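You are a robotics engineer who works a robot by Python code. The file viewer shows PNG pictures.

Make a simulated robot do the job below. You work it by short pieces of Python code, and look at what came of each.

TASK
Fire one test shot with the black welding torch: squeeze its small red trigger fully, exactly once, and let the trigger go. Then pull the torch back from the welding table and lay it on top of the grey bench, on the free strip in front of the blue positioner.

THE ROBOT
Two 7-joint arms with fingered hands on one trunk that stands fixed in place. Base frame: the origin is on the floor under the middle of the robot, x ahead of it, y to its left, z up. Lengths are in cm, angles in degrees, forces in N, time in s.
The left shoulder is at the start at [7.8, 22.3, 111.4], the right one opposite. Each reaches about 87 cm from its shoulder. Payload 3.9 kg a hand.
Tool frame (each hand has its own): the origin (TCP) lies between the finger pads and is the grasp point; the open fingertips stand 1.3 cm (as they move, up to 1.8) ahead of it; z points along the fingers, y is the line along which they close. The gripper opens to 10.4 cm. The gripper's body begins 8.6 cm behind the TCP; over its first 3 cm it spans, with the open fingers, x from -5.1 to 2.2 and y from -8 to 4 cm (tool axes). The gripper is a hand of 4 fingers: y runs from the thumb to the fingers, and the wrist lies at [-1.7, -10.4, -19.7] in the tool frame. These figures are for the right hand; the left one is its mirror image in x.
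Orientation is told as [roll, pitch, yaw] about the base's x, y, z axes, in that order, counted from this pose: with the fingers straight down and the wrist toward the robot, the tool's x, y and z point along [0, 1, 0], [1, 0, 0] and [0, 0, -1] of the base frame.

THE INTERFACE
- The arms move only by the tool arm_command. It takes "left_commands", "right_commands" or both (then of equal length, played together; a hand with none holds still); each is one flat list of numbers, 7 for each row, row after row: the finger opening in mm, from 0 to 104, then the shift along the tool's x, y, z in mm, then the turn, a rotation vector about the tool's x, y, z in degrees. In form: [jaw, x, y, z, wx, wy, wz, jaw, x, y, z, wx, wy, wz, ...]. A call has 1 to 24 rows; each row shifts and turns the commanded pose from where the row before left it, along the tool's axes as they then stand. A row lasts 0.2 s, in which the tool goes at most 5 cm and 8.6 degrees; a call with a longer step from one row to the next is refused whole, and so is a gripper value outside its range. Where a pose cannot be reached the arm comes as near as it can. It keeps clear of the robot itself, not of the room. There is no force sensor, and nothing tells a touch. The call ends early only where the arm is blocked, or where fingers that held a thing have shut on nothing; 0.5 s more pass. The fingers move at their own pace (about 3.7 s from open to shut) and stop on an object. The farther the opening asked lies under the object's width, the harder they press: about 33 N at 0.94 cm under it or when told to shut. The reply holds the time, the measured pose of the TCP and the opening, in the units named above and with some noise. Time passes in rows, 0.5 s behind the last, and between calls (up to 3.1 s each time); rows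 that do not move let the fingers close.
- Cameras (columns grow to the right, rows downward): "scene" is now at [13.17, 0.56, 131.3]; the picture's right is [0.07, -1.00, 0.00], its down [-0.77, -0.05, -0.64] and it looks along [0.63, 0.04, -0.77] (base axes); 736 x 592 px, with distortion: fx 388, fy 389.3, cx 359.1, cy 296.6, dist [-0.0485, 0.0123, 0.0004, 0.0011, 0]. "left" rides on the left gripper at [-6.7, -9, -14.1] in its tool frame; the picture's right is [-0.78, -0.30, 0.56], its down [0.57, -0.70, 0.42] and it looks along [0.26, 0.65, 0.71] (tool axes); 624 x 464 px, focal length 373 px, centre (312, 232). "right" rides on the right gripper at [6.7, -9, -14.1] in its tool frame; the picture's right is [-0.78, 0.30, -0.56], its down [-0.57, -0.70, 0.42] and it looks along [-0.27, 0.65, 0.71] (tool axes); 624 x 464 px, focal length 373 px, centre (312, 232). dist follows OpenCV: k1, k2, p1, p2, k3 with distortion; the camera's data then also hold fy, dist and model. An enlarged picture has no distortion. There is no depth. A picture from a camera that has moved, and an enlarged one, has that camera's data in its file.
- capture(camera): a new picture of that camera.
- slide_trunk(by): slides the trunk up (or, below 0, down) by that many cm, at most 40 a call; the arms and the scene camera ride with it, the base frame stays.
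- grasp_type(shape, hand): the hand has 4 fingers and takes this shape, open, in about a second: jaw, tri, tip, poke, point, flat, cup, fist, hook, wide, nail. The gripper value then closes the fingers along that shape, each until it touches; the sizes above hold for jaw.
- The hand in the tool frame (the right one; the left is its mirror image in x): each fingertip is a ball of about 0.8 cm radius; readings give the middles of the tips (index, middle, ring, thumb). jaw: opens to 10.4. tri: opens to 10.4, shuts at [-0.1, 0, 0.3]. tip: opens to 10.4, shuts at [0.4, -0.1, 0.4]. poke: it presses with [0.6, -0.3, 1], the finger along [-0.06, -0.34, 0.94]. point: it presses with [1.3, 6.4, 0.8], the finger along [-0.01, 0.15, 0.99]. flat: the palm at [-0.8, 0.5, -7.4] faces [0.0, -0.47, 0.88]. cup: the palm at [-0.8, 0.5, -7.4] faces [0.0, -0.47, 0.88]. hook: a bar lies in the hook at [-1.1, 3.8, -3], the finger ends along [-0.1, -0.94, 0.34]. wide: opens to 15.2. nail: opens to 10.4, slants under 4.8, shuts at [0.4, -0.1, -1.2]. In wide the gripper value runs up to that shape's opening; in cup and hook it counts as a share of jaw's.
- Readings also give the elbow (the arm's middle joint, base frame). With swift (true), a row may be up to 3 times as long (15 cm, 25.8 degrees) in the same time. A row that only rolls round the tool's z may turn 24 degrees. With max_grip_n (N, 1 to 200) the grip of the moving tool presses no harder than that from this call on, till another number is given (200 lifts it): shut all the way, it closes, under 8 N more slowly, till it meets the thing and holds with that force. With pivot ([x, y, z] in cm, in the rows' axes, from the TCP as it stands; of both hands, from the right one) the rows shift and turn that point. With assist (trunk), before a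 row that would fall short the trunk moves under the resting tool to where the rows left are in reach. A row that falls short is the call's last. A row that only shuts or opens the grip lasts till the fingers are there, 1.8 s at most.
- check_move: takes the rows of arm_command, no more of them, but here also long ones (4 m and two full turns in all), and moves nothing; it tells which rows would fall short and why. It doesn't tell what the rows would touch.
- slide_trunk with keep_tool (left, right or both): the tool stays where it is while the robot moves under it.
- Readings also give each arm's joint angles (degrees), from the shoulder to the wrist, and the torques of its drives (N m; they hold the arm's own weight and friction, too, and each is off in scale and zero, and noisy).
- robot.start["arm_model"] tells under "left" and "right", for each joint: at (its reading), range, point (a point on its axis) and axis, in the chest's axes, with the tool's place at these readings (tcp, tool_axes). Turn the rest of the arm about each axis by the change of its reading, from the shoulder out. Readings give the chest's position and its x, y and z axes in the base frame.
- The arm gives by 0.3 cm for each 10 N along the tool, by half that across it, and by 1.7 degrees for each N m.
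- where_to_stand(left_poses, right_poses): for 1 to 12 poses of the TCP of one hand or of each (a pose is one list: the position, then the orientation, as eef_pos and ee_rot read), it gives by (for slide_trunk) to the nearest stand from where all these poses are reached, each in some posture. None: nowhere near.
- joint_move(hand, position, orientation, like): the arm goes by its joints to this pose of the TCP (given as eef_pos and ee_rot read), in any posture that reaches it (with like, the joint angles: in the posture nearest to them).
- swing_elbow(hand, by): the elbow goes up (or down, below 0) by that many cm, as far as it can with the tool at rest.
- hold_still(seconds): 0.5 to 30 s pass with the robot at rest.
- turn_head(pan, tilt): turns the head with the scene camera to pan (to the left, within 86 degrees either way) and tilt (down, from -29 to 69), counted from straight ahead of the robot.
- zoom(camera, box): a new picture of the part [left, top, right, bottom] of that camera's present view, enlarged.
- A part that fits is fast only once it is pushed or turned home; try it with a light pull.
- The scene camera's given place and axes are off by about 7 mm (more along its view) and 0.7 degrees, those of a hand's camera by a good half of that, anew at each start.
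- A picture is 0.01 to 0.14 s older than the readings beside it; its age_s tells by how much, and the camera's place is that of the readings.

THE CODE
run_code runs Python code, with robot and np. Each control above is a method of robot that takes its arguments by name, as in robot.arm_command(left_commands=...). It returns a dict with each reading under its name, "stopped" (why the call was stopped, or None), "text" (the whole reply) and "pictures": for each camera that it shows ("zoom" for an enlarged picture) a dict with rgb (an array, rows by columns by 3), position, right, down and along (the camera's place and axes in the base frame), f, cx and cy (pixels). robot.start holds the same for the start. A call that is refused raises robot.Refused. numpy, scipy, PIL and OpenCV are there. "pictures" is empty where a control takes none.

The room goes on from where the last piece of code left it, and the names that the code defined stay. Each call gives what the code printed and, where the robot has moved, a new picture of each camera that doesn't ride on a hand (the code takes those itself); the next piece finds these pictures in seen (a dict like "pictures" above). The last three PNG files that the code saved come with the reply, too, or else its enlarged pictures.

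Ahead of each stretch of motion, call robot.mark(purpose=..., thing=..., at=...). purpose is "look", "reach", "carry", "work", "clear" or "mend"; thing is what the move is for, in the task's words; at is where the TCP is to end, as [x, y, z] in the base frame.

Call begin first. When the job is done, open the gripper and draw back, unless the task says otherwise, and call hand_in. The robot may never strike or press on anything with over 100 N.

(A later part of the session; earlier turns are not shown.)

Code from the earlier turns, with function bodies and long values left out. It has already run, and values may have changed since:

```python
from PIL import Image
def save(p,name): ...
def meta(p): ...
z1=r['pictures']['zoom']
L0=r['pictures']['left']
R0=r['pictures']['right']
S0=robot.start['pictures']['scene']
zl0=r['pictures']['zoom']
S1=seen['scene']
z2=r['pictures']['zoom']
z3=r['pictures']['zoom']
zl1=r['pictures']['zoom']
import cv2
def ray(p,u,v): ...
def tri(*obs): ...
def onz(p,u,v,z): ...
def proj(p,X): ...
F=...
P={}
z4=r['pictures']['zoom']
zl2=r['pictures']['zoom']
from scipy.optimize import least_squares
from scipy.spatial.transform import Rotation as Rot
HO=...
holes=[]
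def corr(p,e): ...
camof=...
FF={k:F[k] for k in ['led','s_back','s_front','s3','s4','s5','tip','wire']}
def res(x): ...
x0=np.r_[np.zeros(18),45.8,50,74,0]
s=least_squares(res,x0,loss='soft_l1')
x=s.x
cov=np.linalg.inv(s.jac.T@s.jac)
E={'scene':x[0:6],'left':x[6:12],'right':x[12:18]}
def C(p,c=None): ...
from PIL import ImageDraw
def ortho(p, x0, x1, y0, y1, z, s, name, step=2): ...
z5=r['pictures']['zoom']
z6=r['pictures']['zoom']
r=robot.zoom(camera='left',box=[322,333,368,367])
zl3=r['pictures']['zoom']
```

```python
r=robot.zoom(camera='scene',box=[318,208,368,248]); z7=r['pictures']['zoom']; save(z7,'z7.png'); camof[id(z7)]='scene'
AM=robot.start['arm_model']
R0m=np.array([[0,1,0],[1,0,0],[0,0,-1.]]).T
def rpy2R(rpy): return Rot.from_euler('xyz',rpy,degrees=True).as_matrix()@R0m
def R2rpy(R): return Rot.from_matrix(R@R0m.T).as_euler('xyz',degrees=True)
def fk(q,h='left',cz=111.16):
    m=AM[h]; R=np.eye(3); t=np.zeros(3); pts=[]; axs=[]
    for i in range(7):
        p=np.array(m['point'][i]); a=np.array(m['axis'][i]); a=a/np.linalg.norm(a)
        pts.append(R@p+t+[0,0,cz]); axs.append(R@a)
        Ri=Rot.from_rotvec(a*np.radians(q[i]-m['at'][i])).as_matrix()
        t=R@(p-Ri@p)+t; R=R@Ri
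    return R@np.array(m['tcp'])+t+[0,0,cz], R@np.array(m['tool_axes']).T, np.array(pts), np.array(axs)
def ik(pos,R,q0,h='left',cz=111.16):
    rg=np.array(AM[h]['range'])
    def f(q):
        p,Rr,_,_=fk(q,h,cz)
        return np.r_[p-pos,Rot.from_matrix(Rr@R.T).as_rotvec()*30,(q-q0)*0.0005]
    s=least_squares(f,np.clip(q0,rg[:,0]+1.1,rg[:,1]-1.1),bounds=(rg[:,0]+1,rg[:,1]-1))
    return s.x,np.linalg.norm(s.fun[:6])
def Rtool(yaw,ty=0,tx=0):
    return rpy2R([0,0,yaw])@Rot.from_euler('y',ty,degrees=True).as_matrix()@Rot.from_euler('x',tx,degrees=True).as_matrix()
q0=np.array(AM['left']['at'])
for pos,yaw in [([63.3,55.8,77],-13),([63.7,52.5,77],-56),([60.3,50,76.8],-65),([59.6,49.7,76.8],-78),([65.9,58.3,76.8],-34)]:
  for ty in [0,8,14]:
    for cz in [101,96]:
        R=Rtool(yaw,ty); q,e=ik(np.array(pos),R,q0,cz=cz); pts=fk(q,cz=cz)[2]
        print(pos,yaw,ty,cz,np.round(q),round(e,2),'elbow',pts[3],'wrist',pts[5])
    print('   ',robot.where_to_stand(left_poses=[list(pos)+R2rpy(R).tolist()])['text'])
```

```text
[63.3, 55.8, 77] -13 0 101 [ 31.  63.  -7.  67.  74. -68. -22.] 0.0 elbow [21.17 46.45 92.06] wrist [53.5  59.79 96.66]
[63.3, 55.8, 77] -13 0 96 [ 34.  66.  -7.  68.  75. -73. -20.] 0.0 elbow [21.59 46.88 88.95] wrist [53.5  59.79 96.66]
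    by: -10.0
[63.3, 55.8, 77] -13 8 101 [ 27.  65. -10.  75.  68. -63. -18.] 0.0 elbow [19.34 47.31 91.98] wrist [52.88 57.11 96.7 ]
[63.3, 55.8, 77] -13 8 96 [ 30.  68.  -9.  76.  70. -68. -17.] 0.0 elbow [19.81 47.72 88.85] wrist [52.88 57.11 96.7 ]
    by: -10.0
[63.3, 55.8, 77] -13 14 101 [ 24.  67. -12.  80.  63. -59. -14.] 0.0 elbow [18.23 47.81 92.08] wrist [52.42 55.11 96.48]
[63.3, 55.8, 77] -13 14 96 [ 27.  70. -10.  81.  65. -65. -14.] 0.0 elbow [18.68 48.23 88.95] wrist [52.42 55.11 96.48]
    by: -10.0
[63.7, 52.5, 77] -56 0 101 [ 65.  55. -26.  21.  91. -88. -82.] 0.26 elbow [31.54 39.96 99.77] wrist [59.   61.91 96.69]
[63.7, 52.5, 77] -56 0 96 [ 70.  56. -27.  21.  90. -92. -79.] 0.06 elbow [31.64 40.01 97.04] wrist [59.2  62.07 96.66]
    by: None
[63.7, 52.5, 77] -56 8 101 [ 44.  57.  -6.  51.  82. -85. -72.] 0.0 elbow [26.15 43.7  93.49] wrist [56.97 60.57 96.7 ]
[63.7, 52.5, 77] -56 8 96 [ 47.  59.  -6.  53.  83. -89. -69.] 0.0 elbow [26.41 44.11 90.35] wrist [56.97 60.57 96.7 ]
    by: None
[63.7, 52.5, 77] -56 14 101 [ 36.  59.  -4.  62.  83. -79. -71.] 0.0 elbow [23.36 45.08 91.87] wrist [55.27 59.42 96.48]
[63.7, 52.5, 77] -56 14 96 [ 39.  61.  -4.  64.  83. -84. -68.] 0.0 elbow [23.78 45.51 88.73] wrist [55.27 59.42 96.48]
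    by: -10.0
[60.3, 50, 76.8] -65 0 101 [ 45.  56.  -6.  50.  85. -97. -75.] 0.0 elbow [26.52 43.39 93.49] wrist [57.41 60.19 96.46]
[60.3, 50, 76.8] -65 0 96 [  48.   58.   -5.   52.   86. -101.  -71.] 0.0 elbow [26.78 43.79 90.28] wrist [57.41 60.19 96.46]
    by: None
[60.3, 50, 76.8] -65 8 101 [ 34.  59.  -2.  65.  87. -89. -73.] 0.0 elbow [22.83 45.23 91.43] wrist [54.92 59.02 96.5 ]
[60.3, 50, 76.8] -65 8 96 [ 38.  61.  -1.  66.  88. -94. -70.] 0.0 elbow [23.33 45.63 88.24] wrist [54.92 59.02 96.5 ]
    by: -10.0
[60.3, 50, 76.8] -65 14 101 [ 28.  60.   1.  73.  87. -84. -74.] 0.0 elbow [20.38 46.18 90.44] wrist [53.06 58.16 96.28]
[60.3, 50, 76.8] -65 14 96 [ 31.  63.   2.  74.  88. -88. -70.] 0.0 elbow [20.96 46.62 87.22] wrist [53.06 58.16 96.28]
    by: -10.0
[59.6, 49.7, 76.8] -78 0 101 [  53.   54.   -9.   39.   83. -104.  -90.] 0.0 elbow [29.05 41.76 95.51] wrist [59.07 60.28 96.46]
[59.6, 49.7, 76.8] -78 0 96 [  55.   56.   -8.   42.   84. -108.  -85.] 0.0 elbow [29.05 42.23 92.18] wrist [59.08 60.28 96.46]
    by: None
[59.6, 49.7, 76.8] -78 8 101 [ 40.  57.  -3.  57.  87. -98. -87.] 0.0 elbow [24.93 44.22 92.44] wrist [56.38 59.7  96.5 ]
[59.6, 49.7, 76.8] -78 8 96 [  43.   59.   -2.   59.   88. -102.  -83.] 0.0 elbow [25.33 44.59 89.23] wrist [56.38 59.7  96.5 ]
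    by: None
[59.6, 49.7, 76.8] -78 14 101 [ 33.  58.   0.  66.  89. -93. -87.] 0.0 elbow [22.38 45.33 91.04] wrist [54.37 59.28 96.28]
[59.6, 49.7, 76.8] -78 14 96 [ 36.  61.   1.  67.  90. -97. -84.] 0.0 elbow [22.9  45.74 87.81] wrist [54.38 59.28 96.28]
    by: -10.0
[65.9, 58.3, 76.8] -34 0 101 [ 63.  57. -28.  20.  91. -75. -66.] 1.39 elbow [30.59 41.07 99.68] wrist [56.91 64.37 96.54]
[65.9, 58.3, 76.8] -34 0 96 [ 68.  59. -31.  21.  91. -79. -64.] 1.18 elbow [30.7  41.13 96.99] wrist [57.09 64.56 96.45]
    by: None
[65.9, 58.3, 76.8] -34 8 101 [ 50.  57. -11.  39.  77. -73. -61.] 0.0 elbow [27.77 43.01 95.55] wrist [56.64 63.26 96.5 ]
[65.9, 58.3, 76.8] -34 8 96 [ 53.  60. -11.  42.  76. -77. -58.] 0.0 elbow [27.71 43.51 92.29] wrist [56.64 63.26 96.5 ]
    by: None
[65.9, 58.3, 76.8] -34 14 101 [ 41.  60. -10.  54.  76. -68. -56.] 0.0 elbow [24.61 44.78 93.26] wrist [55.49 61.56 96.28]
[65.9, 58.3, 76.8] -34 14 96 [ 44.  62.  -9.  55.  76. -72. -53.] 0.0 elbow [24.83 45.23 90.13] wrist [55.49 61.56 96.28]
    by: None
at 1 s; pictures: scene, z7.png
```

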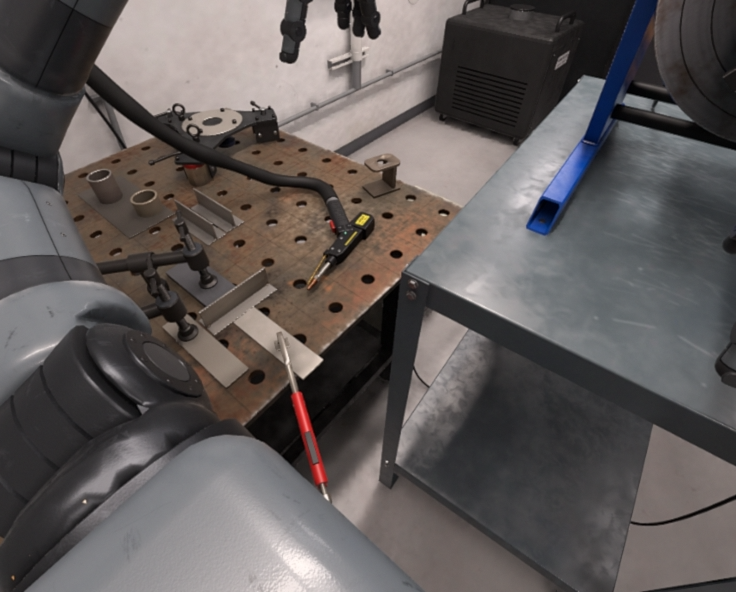

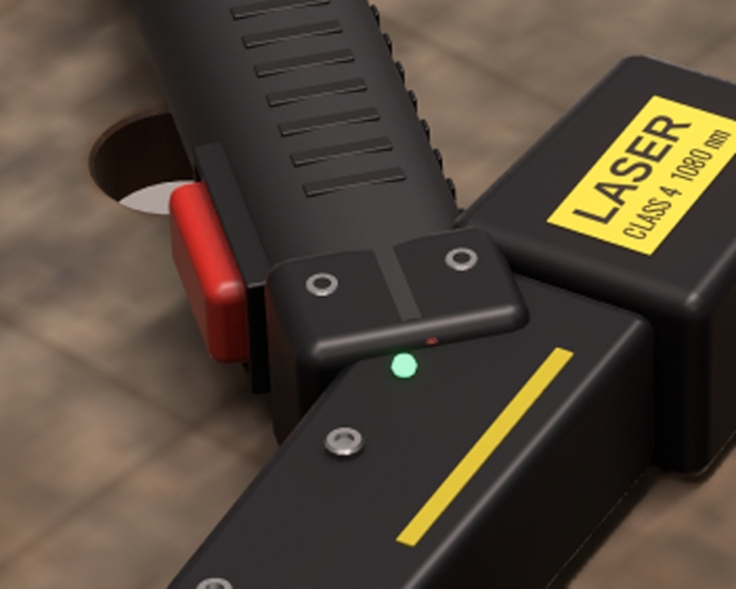

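```python
G={'hous_far':[(z7,196,146),(zl3,129,241)],'hous_near':[(z7,248,287),(zl3,376,270)],'hous_near_bot':[(z7,254,393),(zl3,456,303)],
'trig_far':[(z7,172,195),(zl3,168,293)],'trig_near':[(z7,213,296),(zl3,352,310)],'trig_near_bot':[(z7,216,361),(zl3,405,337)],
'lab1':[(z7,547,222),(zl1,284,172)],'lab2':[(z7,650,254),(zl1,327,131)],'lab3':[(z7,655,96),(zl1,220,86)],
'blk_corner':[(z7,692,308),(zl1,367,121)],'blk_in':[(z7,627,57),(zl1,186,86)],'body_c':[(z7,643,320),(zl1,362,152)],
'rib1a':[(z7,304,190),(zl3,283,150)],'rib1b':[(z7,404,173),(zl3,299,22)],'str1':[(z7,565,351),(zl1,370,197)],'str2':[(z7,405,543),(zl1,473,334)]}
O=(P['s_back']+P['s_front'])/2
tv=P['s_back']-P['s_front']; tv[2]=0; tv/=np.linalg.norm(tv); sv=np.array([-tv[1],tv[0],0])
for k,o in G.items():
    X,e=tri(*[(C(p),u,v) for p,u,v in o]); P[k]=X; print(k,X,np.round(e,2),'s,t',round((X-O)@sv,2),round((X-O)@tv,2))
av=P['str1']-P['str2']; av[2]=0; av/=np.linalg.norm(av); bv=np.array([-av[1],av[0],0])
print(O,sv,tv,av)
# pipe end on the positioner: circle in right camera
pp=[(486,100),(500,55),(560,26),(605,45),(609,75),(580,115),(525,131)]
for u,v in pp: print(ray(C(R0),u,v))
ortho(C(zl1),54,72,45,63,78.2,52,'o1.png',1)
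r=robot.zoom(camera='left',box=[60,330,300,464]); zl4=r['pictures']['zoom']; save(zl4,'zl4.png'); camof[id(zl4)]='left'
r=robot.zoom(camera='right',box=[300,0,624,200]); zr1=r['pictures']['zoom']; save(zr1,'zr1.png'); camof[id(zr1)]='right'
```

```text
hous_far [62.73 57.25 77.59] [0.05 0.05] s,t 4.7 -2.03
hous_near [60.71 54.27 77.51] [0.02 0.02] s,t 1.1 -2.03
hous_near_bot [60.68 54.25 75.46] [0.02 0.02] s,t 1.07 -2.05
trig_far [62.14 57.27 76.97] [0.05 0.05] s,t 4.38 -2.53
trig_near [60.64 54.97 77.04] [0.02 0.02] s,t 1.64 -2.49
trig_near_bot [60.48 54.88 75.89] [0.05 0.05] s,t 1.48 -2.57
lab1 [64.13 51.1  78.28] [0.02 0.02] s,t 0.39 2.57
lab2 [64.49 49.35 78.33] [0.02 0.02] s,t -0.86 3.85
lab3 [67.7  51.91 78.24] [0.03 0.03] s,t 3.05 5.08
blk_corner [64.19 48.22 78.05] [0.02 0.02] s,t -1.97 4.24
blk_in [68.4  53.03 78.08] [0.01 0.01] s,t 4.37 5.04
body_c [63.57 48.75 77.92] [0.05 0.05] s,t -1.87 3.42
rib1a [62.34 54.53 78.28] [0.02 0.02] s,t 2.23 -0.83
rib1b [63.75 53.72 78.18] [0.03 0.03] s,t 2.34 0.79
str1 [62.2 49.1 78. ] [0.01 0.01] s,t -2.35 2.09
str2 [57.32 48.05 78.02] [0.03 0.03] s,t -5.95 -1.37
[61.78 52.22 78.17] [0.56 0.83 0.  ] [ 0.83 -0.56  0.  ] [0.98 0.21 0.  ]
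(array([ 27.86,   3.37, 130.08]), array([ 0.89, -0.37, -0.26]))
(array([ 27.86,   3.37, 130.08]), array([ 0.93, -0.32, -0.19]))
(array([ 27.86,   3.37, 130.08]), array([ 0.93, -0.35, -0.08]))
(array([ 27.86,   3.37, 130.08]), array([ 0.9 , -0.43, -0.05]))
(array([ 27.86,   3.37, 130.08]), array([ 0.88, -0.48, -0.07]))
(array([ 27.86,   3.37, 130.08]), array([ 0.85, -0.51, -0.14]))
(array([ 27.86,   3.37, 130.08]), array([ 0.85, -0.47, -0.24]))
at 1 s; pictures: o1.png, zl4.png, zr1.png
```

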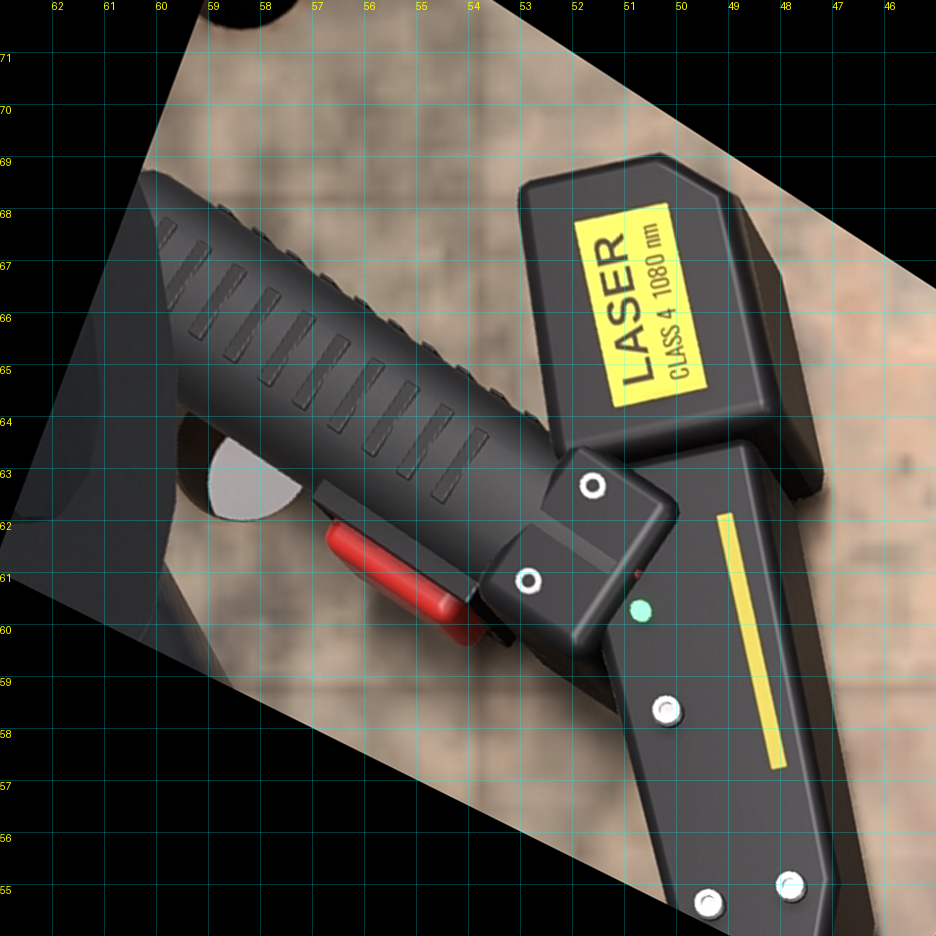

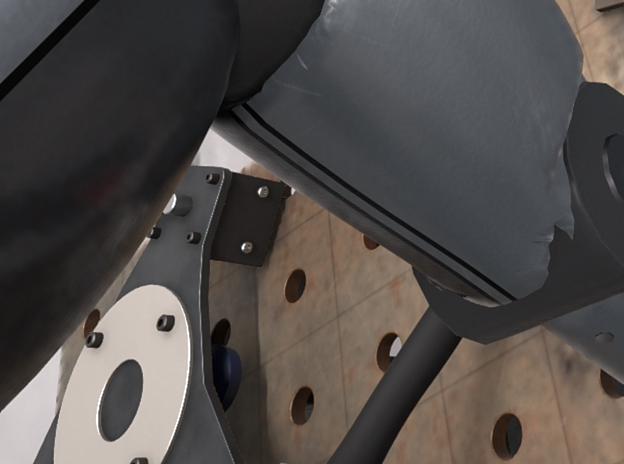

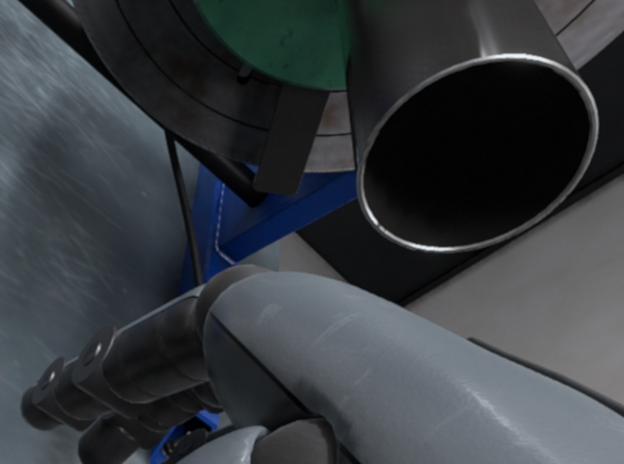

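```python
r=robot.zoom(camera='scene',box=[75,50,225,170]); z8=r['pictures']['zoom']; save(z8,'z8.png'); camof[id(z8)]='scene'
r=robot.zoom(camera='scene',box=[200,120,350,240]); z9=r['pictures']['zoom']; save(z9,'z9.png'); camof[id(z9)]='scene'
cl=np.array([(597,385),(575,358),(540,350),(480,345),(430,328),(380,308),(330,288),(280,265),(230,235),(180,198),(130,152),(95,120)],float)
dense=np.concatenate([np.linspace(cl[i],cl[i+1],30) for i in range(len(cl)-1)])
for p,uv in [(zl4,(440,325)),(zl4,(400,390)),(zl4,(358,455)),(z1,(0,197)),(z1,(130,177)),(z1,(260,145))]:
    best=min((tri((C(z3),*d),(C(p),*uv))[1][0],i) for i,d in enumerate(dense))
    print(uv,dense[best[1]],tri((C(z3),*dense[best[1]]),(C(p),*uv)))
for foot,top in [((384,260),(299,66)),((327,400),(215,185))]:
    X=onz(C(z6),*foot,75.2); o,d=ray(C(z6),*top); t=((X-o)[:2]@d[:2])/(d[:2]@d[:2]); print(X,o+t*d)
print(onz(C(z6),574,280,75),onz(C(z6),402,404,75),onz(C(z6),588,430,75))
print('stand',onz(C(z2),527,92,74.6),onz(C(z2),654,48,74.6),onz(C(z2),468,38,74.6))
```

```text
(440, 325) [457.59 337.38] (array([61.86, 79.38, 80.49]), [0.050277437663632185, 0.05027743766362828])
(400, 390) [421.38 324.55] (array([58.18, 80.98, 83.32]), [0.03820321209050472, 0.03820321209049599])
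(358, 455) [385.17 310.07] (array([54.76, 82.25, 86.21]), [0.02546602723814299, 0.025466027238163217])
(0, 197) [478.28 344.41] (array([46.82, 54.73, 96.22]), [0.0014401387131497455, 0.0014401387131416901])
(130, 177) [450.69 335.03] (array([-46.38, -79.89, 191.15]), [0.0036849539349884967, 0.0036849539349532914])
(260, 145) [376.55 306.62] (array([  0.82, -12.89, 143.14]), [0.0007369523912557364, 0.0007369523912460528])
[32.82 64.51 75.2 ] [32.73 64.54 92.79]
[22.6  56.51 75.2 ] [23.03 56.41 94.27]
[40.67 52.16 75.  ] [25.67 52.54 75.  ] [32.21 41.41 75.  ]
stand [78.78 57.07 74.6 ] [86.4  54.33 74.6 ] [80.72 62.73 74.6 ]
at 1 s; pictures: z8.png, z9.png
```

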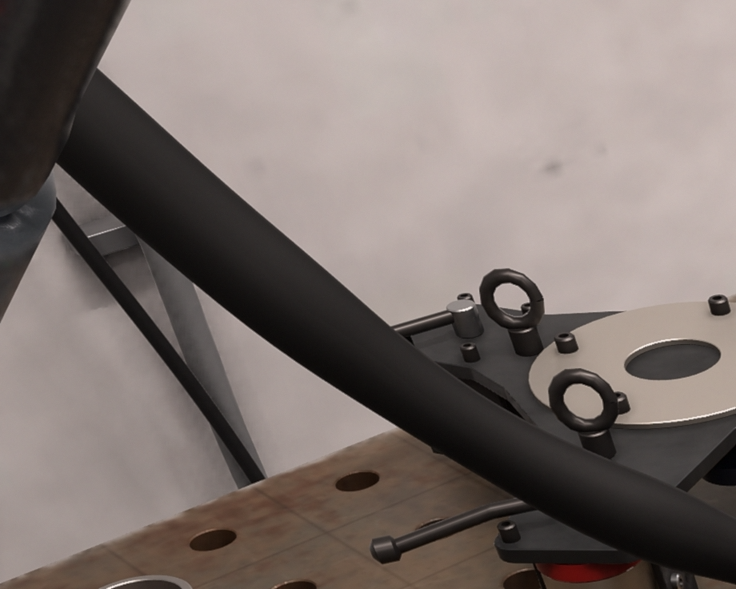

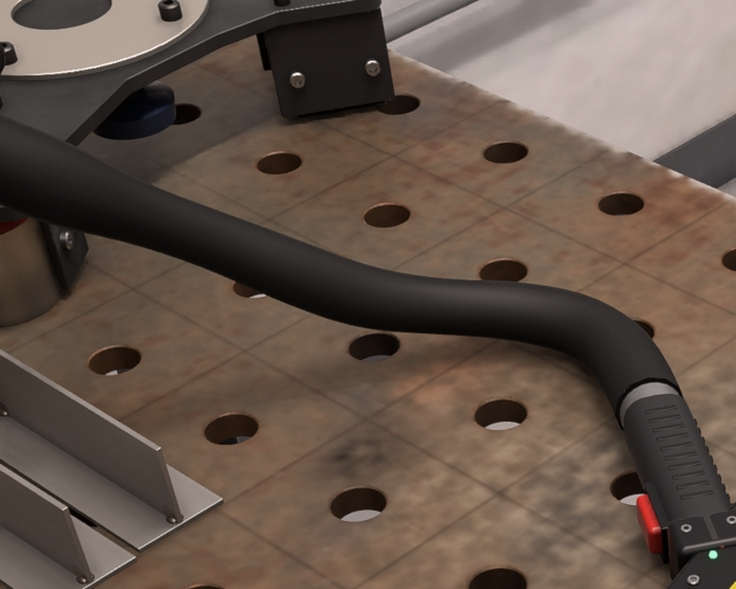

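```python
from scipy.spatial.transform import Slerp
def row(p0,R0_,p1,R1,jaw):
    return [float(jaw)]+(R0_.T@(np.array(p1)-p0)*10).tolist()+Rot.from_matrix(R0_.T@R1).as_rotvec(degrees=True).tolist()
def rows_from(p,R,poses):
    out=[]; p=np.array(p,float)
    for p1,R1,j in poses:
        out+=row(p,R,p1,R1,j); p=np.array(p1,float);R=R1
    return out
def ease(n):
    u=np.arange(1,n+1)/n; return u*u*(3-2*u)
def bez(ctrl,u):
    c=[np.array(x,float) for x in ctrl]
    while len(c)>1: c=[c[i]*(1-u)+c[i+1]*u for i in range(len(c)-1)]
    return c[0]
def slerp(Ra,Rb,u): return Ra@Rot.from_rotvec(Rot.from_matrix(Ra.T@Rb).as_rotvec()*u).as_matrix()
st=robot.start
pL=np.array(st['left_eef_pos']); RL=rpy2R(st['left_ee_rot'])
Rsq=Rtool(-56,11); Rg=Rtool(-75,11)
poses=[([63.6,52,83],Rsq,104),([63.6,52,76.9],Rsq,104),([58.9,49.5,76.8],Rg,104),([56,45,101],Rtool(-60,11),104),([56,3,101],Rtool(-18,11),104),([56.5,3,96.9],Rtool(-18,11),104)]
print(robot.check_move(left_commands=rows_from(pL,RL,poses))['text'])
for cz in [111.16,105,101]:
    q=q0.copy(); pp,RR=pL,RL
    for p1,R1,_ in poses:
        for u in np.linspace(0,1,8)[1:]:
            q,e=ik(pp+(np.array(p1)-pp)*u,slerp(RR,R1,u),q,cz=cz)
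        pp,RR=np.array(p1,float),R1; pts=fk(q,cz=cz)[2]
        print(cz,p1,np.round(q),round(e,2),pts[3],pts[5])
```

```text
every row is in reach
left fingertips at the last pose, as now bent (base frame): [[61.8, 0.2, 96.4], [62.6, 2.3, 96.8], [63.3, 4.5, 97.6], [50.8, 4.9, 96.8]]
111.16 [63.6, 52, 83] [ 37.  56.  -6.  56.  83. -78. -73.] 0.0 [ 24.31  44.06 101.22] [ 56.02  59.49 102.62]
111.16 [63.6, 52, 76.9] [ 37.  52.  -8.  49.  82. -74. -80.] 0.0 [25.19 42.64 99.81] [56.02 59.49 96.52]
111.16 [58.9, 49.5, 76.8] [ 30.  54.  -6.  59.  88. -84. -92.] 0.0 [22.27 44.14 98.74] [54.17 59.06 96.42]
111.16 [56, 45, 101] [ 25.  70.   9.  93.  94. -91. -49.] 0.0 [ 17.79  48.72 104.64] [ 48.96  53.   120.62]
111.16 [56, 3, 101] [  61.   36.  -44.  117.   40. -104.   48.] 0.0 [ 34.28  32.47 102.98] [ 45.41   4.23 120.62]
111.16 [56.5, 3, 96.9] [ 57.  36. -47. 117.  36. -99.  49.] 0.0 [ 33.27  33.16 101.23] [ 45.91   4.23 116.52]
105 [63.6, 52, 83] [ 40.  61.  -7.  60.  86. -82. -69.] 0.0 [24.16 45.18 97.53] [ 56.02  59.49 102.62]
105 [63.6, 52, 76.9] [ 37.  57.  -8.  57.  85. -77. -73.] 0.0 [24.15 44.37 95.47] [56.02 59.49 96.52]
105 [58.9, 49.5, 76.8] [ 31.  60.  -5.  65.  92. -88. -86.] 0.0 [21.55 45.69 94.75] [54.17 59.06 96.42]
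105 [56, 45, 101] [ 34.  75.   5.  89.  99. -95. -47.] 0.0 [ 19.11  48.93 102.24] [ 48.96  53.   120.62]
105 [56, 3, 101] [  72.   41.  -44.  115.   52. -104.   51.] 0.0 [ 35.58  32.97 102.88] [ 45.41   4.23 120.62]
105 [56.5, 3, 96.9] [  67.   41.  -47.  117.   48. -100.   51.] 0.0 [ 34.9   33.73 100.88] [ 45.91   4.23 116.52]
101 [63.6, 52, 83] [ 43.  61.  -5.  61.  84. -87. -66.] 0.0 [24.78 45.14 94.67] [ 56.02  59.49 102.62]
101 [63.6, 52, 76.9] [ 39.  58.  -5.  59.  83. -82. -70.] 0.0 [24.27 44.66 92.35] [56.02 59.49 96.52]
101 [58.9, 49.5, 76.8] [ 32.  60.  -2.  67.  91. -92. -82.] 0.0 [21.79 45.9  91.54] [54.17 59.06 96.42]
101 [56, 45, 101] [  42.   74.    5.   86.   97. -101.  -45.] 0.0 [21.17 48.15 99.41] [ 48.96  53.   120.62]
101 [56, 3, 101] [  77.   40.  -42.  113.   56. -107.   49.] 0.0 [ 36.13  32.15 101.29] [ 45.41   4.23 120.62]
101 [56.5, 3, 96.9] [  72.   41.  -45.  115.   52. -103.   50.] 0.0 [35.59 33.02 99.14] [ 45.91   4.23 116.52]
at 1 s; pictures: scene
```

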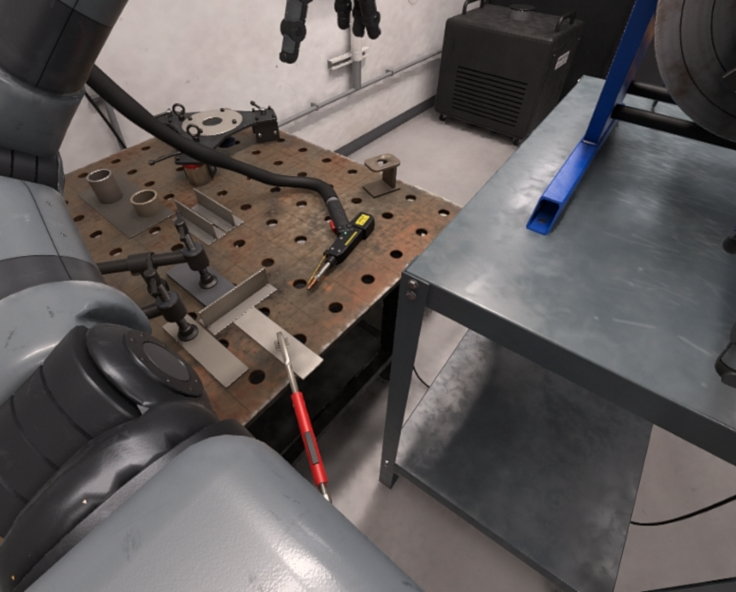

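```python
def show(r):
    print('t',r['time_s'],'stopped',r['stopped'])
    for k in ['left_eef_pos','left_ee_rot','left_gripper_width','left_fingertips','left_joint angles','left_joint torques','left_elbow','right_eef_pos','chest position']: print(' ',k,r[k])
    R=rpy2R(r['left_ee_rot']); print('  tips base',(np.array(r['left_fingertips'])@R.T+r['left_eef_pos']).round(2).tolist())
    ex=[l for l in r['text'].split('\n') if not any(l.startswith(k) for k in ['time_s','left_','right_','trunk travel','chest','head pan'])]
    if ex: print(ex)
def goL(poses,**kw):
    global pL,RL
    r=robot.arm_command(left_commands=rows_from(pL,RL,poses),**kw)
    pL=np.array(poses[-1][0],float); RL=poses[-1][1]
    return r
robot.mark(purpose='reach',thing='red trigger of the black welding torch',at=[63.6,52,76.9])
r=robot.grasp_type(shape='wide',hand='left'); show(r)
tgt=np.array([63.6,52.0,82.0])
poses=[(bez([pL,pL+[8,7,-8],tgt+[0,0,12],tgt],u),slerp(RL,Rsq,u),120) for u in ease(18)]
r=goL(poses); show(r); r_h=r
L1=robot.capture(camera='left')['pictures']['left']; save(L1,'l1.png')
z10=robot.zoom(camera='scene',box=[290,150,410,270])['pictures']['zoom']; save(z10,'z10.png')
```

```text
t 2.3 stopped None
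  left_eef_pos [45.14, 37.83, 120.84]
  left_ee_rot [0.0, 0.1, 0.0]
  left_gripper_width 14.94
  left_fingertips [[-1.52, 8.2, -1.34], [1.15, 8.34, -1.18], [3.68, 7.85, -1.32], [0.09, -8.33, -1.36]]
  left_joint angles [24.2, 91.4, 26.3, 117.0, 94.3, -102.0, 34.0]
  left_joint torques [7.28, 10.05, 6.27, -0.88, -0.93, 0.61, 0.01]
  left_elbow [12.87, 50.49, 115.07]
  right_eef_pos [37.0, -3.56, 116.15]
  chest position [-0.03, -0.0, 111.16]
  tips base [[53.34, 36.31, 122.17], [53.48, 38.98, 122.01], [52.99, 41.51, 122.15], [36.81, 37.92, 122.21]]
t 6.4 stopped None
  left_eef_pos [63.69, 52.05, 82.12]
  left_ee_rot [10.9, -0.2, -56.0]
  left_gripper_width 11.89
  left_fingertips [[-1.27, 6.58, -0.11], [1.09, 6.85, -0.11], [3.53, 6.87, -0.41], [-0.01, -6.78, -0.3]]
  left_joint angles [37.8, 56.6, -9.2, 54.8, 85.1, -76.8, -74.5]
  left_joint torques [14.63, 12.25, 5.36, 5.63, -0.08, 0.3, -0.04]
  left_elbow [24.56, 43.99, 101.46]
  right_eef_pos [37.03, -3.55, 116.13]
  chest position [-0.01, -0.0, 111.16]
  tips base [[66.32, 45.89, 82.01], [68.39, 46.96, 82.46], [70.34, 48.25, 83.21], [59.84, 57.63, 82.39]]
["left joints allow a turn about the tool's z of: [10.0, -200.0]"]
at 6 s; pictures: scene, l1.png, z10.png
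```

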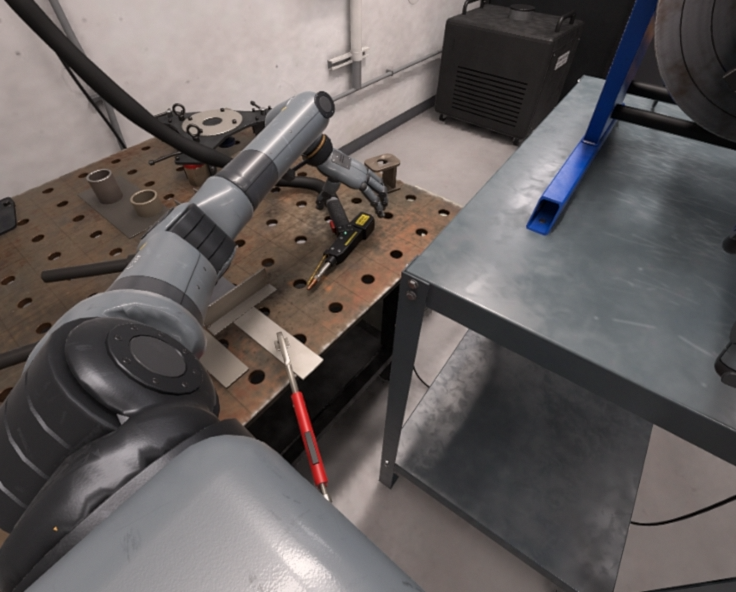

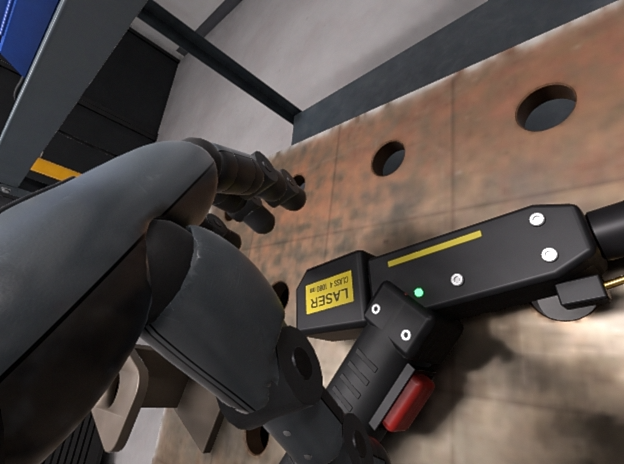

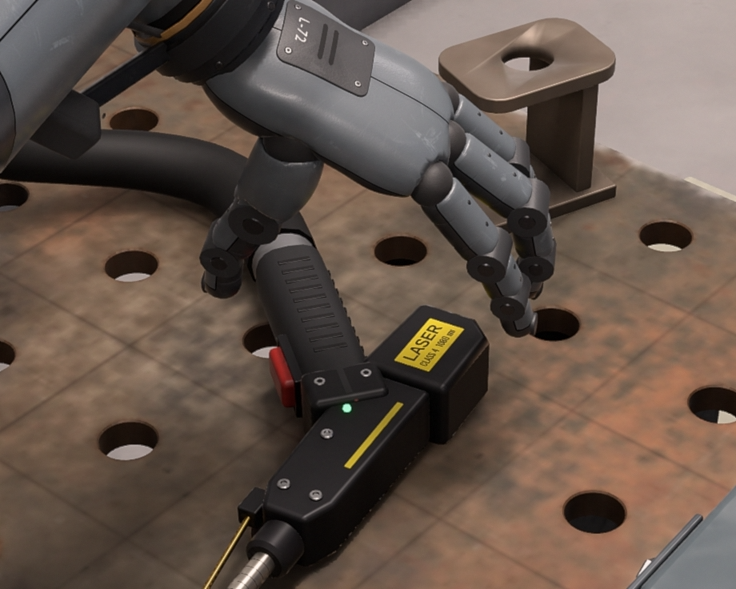

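```python
camof[id(L1)]='left'; camof[id(z10)]='scene'
zl5=robot.zoom(camera='left',box=[290,190,600,464])['pictures']['zoom']; camof[id(zl5)]='left'
zl6=robot.zoom(camera='left',box=[200,130,360,250])['pictures']['zoom']; camof[id(zl6)]='left'
def tips(r):
    return np.array(r['left_fingertips'])@rpy2R(r['left_ee_rot']).T+r['left_eef_pos']
def overlay(p,cam,name,pts=(),balls=(),sc=2):
    q=C(p,cam); im=Image.fromarray(p['rgb']); im=im.resize((im.width*sc,im.height*sc),Image.LANCZOS); d=ImageDraw.Draw(im)
    for X in pts:
        u,v=(proj(q,X)[0])*sc; d.line([(u-5,v),(u+5,v)],fill=(255,0,255)); d.line([(u,v-5),(u,v+5)],fill=(255,0,255))
    for X in balls:
        n=X-q['position']; n/=np.linalg.norm(n); a=np.cross(n,[0,0,1]); a/=np.linalg.norm(a); b=np.cross(n,a)
        uv=proj(q,np.array([X+0.8*(a*np.cos(t)+b*np.sin(t)) for t in np.linspace(0,6.29,30)]))*sc
        d.line([tuple(x) for x in uv],fill=(0,255,255))
    im.save(name)
keys=['led','s_back','s_front','s3','s4','s5','hous_far','hous_near','hous_near_bot','trig_far','trig_near','trig_near_bot','lab1','lab2','lab3']
overlay(zl5,'left','a.png',[P[k] for k in keys],tips(r_h))
overlay(zl6,'left','b.png',[P[k] for k in keys],tips(r_h),1)
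overlay(z10,'scene','c.png',[P[k] for k in keys],tips(r_h))
```

```text
at 6 s; pictures: a.png, b.png, c.png
```

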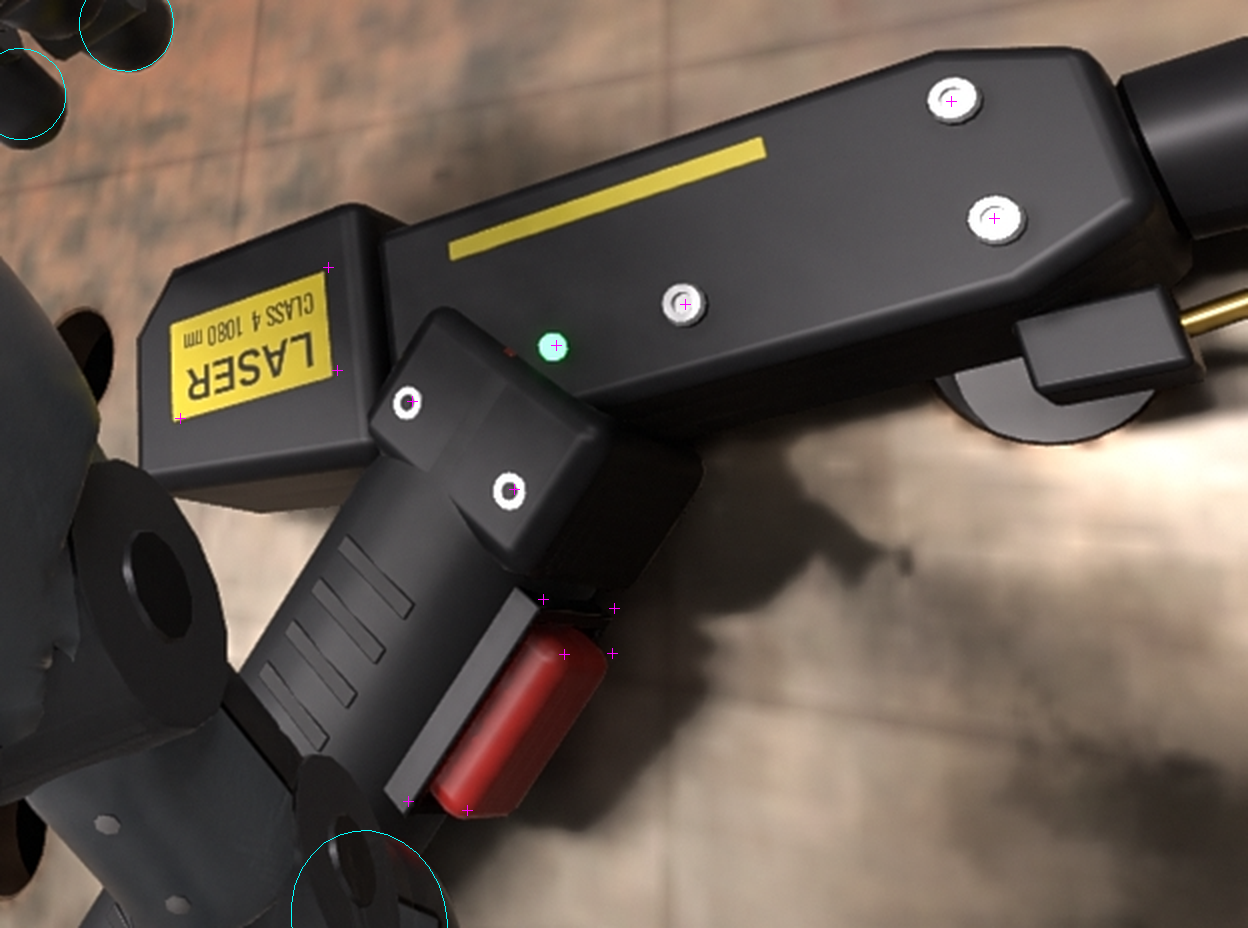

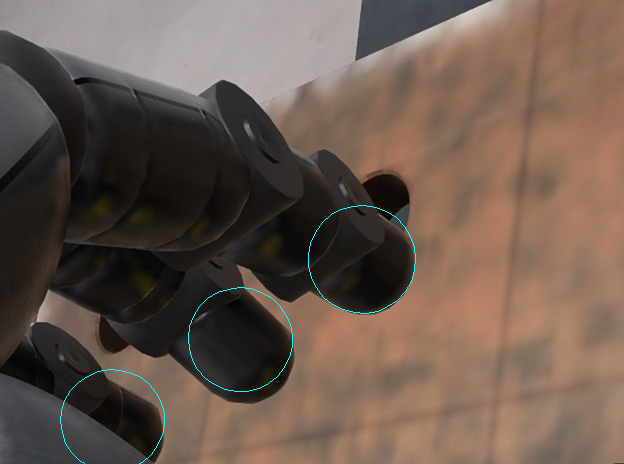

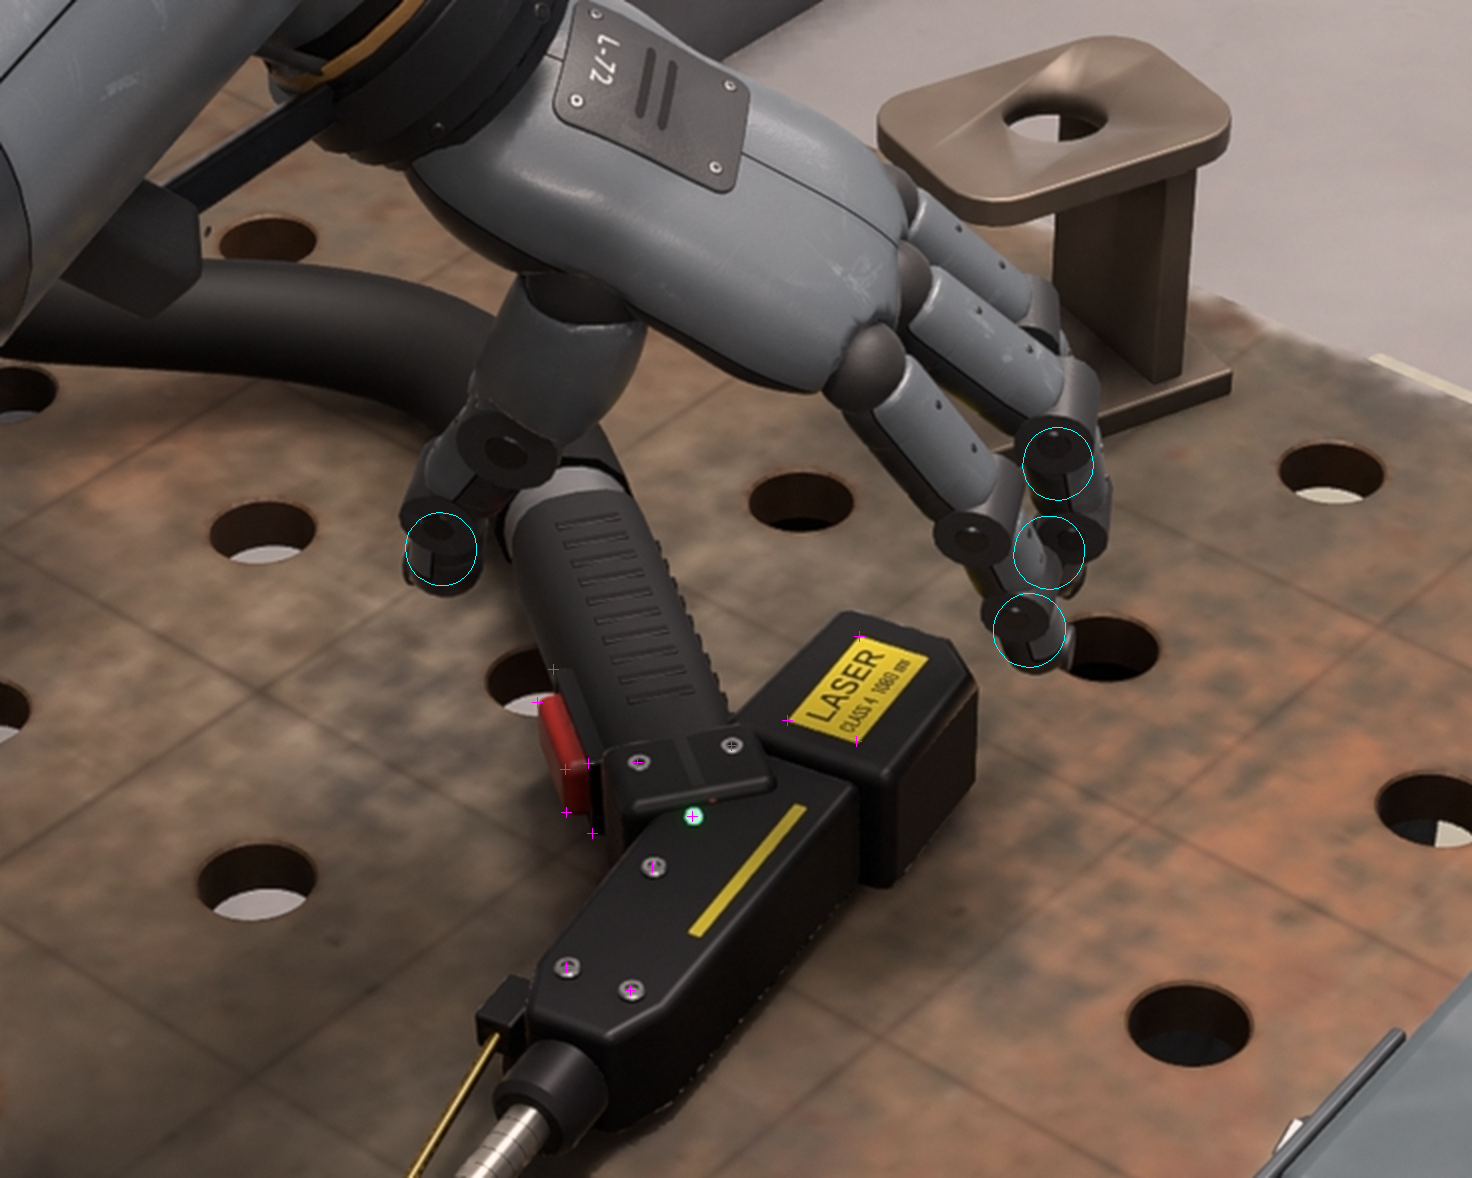

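```python
psq=np.array([63.74,52.02,76.6])
p0=pL.copy()
r=goL([(p0+(psq-p0)*u,Rsq,120 if u<0.8 else 114) for u in ease(6)]); show(r); r_d=r
zs_a=robot.zoom(camera='scene',box=[312,196,392,260])['pictures']['zoom']; save(zs_a,'a.png')
L2=robot.capture(camera='left')['pictures']['left']; overlay(L2,'left','b.png',[P[k] for k in keys],tips(r))
zl_a=robot.zoom(camera='left',box=[310,360,450,464])['pictures']['zoom']; save(zl_a,'c.png')
T=tips(r)[3]; print('thumb s,t,z',(T-O)@sv,(T-O)@tv,T[2])
```

```text
t 8.0 stopped None
  left_eef_pos [63.58, 52.08, 76.61]
  left_ee_rot [10.9, -0.2, -56.0]
  left_gripper_width 11.37
  left_fingertips [[-1.25, 6.26, 0.0], [1.17, 6.51, 0.11], [3.48, 6.57, -0.22], [0.07, -6.44, -0.09]]
  left_joint angles [38.2, 52.4, -10.3, 47.3, 84.1, -72.9, -80.8]
  left_joint torques [14.8, 11.77, 4.68, 6.18, -0.03, 0.3, -0.01]
  left_elbow [25.43, 42.53, 100.03]
  right_eef_pos [37.02, -3.54, 116.14]
  chest position [-0.02, -0.0, 111.16]
  tips base [[66.06, 46.2, 76.4], [68.19, 47.34, 76.75], [70.05, 48.52, 77.51], [60.02, 57.45, 76.69]]
["left joints allow a turn about the tool's z of: [10.0, -190.0]"]
thumb s,t,z 3.3530156890767664 -4.381869412997304 76.68913255097698
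at 8 s; pictures: scene, a.png, b.png, c.png
```

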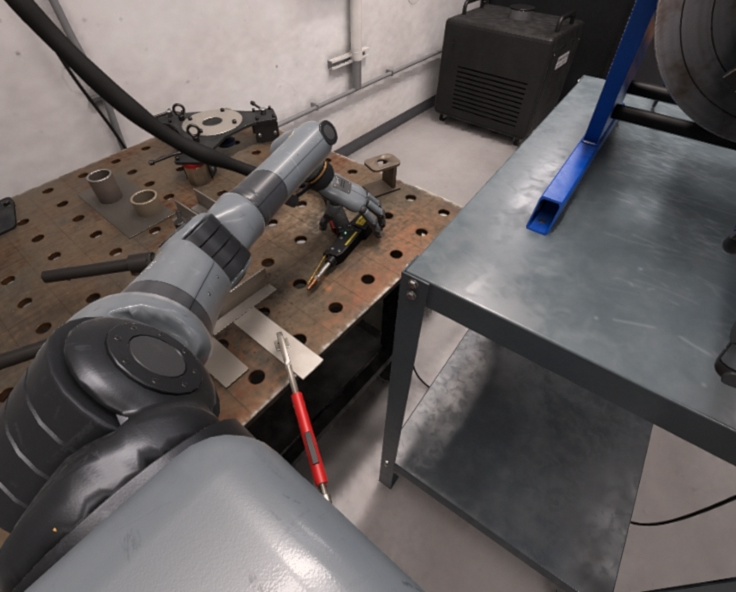

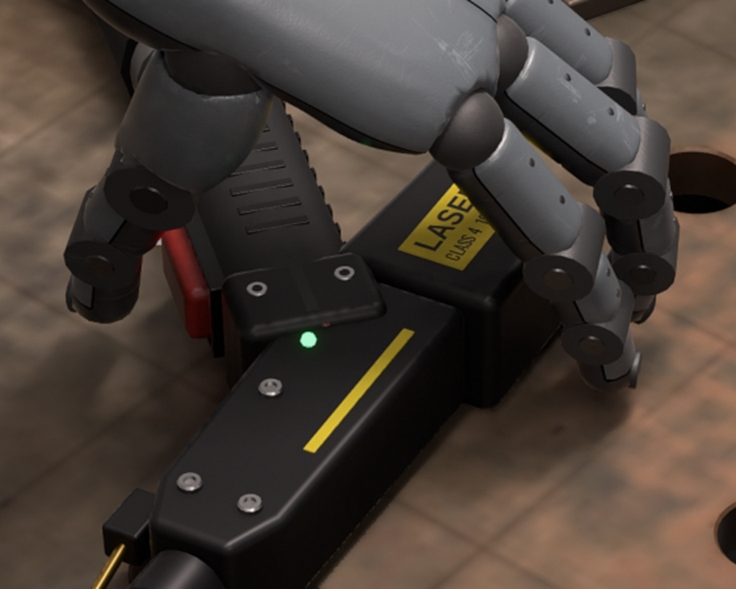

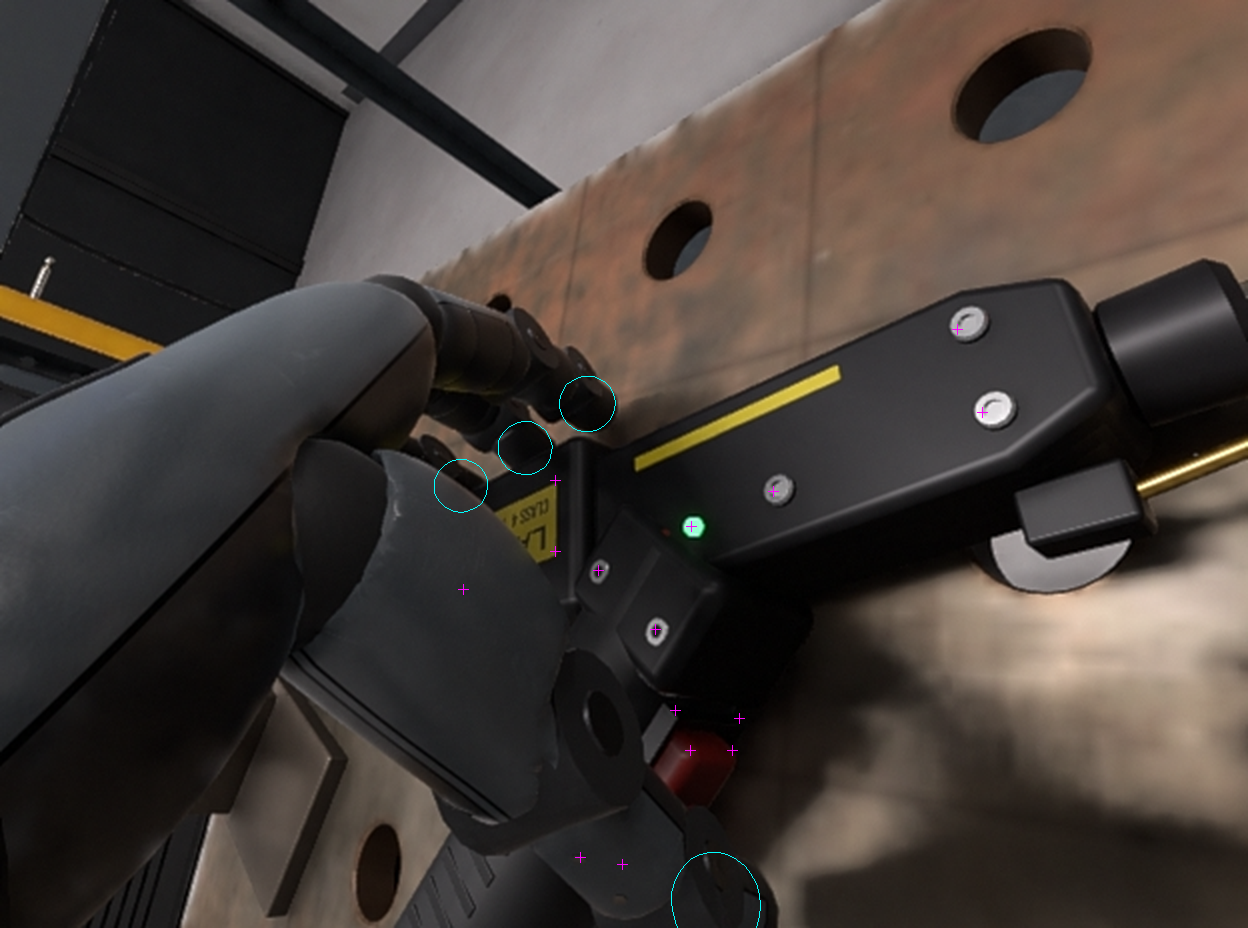

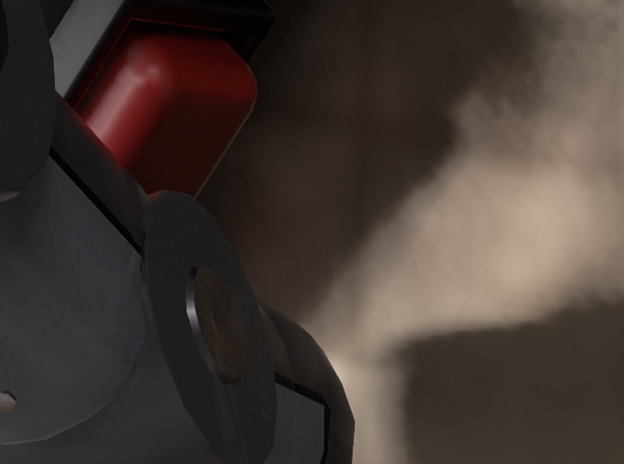

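```python
robot.mark(purpose='work',thing='red trigger of the black welding torch',at=psq.tolist())
r=goL([(psq,Rsq,76)]*2); show(r); r_s=r
zs_b=robot.zoom(camera='scene',box=[312,196,392,260])['pictures']['zoom']; save(zs_b,'a.png')
L3=robot.capture(camera='left')['pictures']['left']; overlay(L3,'left','b.png',[P[k] for k in keys],tips(r))
zl_b=robot.zoom(camera='left',box=[300,340,440,444])['pictures']['zoom']
def bright(p,name,g=0.55): Image.fromarray((255*(p['rgb']/255.)**g).astype(np.uint8)).save(name)
bright(zl_b,'c.png')
T=tips(r)[3]; print('thumb s,t,z',(T-O)@sv,(T-O)@tv,T[2])
```

```text
t 9.5 stopped None
  left_eef_pos [63.59, 52.13, 76.65]
  left_ee_rot [11.0, 0.2, -55.9]
  left_gripper_width 8.9
  left_fingertips [[-1.09, 4.46, 0.58], [1.1, 5.12, 0.43], [3.39, 5.11, -0.03], [0.07, -5.0, 0.42]]
  left_joint angles [37.8, 52.6, -10.3, 48.1, 83.8, -72.8, -80.2]
  left_joint torques [14.38, 11.85, 5.14, 6.3, 0.22, 0.52, 0.05]
  left_elbow [25.29, 42.63, 99.94]
  right_eef_pos [36.97, -3.54, 116.15]
  chest position [-0.07, -0.0, 111.16]
  tips base [[65.29, 47.9, 75.86], [67.42, 48.54, 76.42], [69.21, 49.76, 77.31], [60.91, 56.35, 76.27]]
["left joints allow a turn about the tool's z of: [10.0, -190.0]"]
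thumb s,t,z 2.9427563557031826 -3.0345795289886333 76.26852890010296
at 10 s; pictures: scene, a.png, b.png, c.png
```

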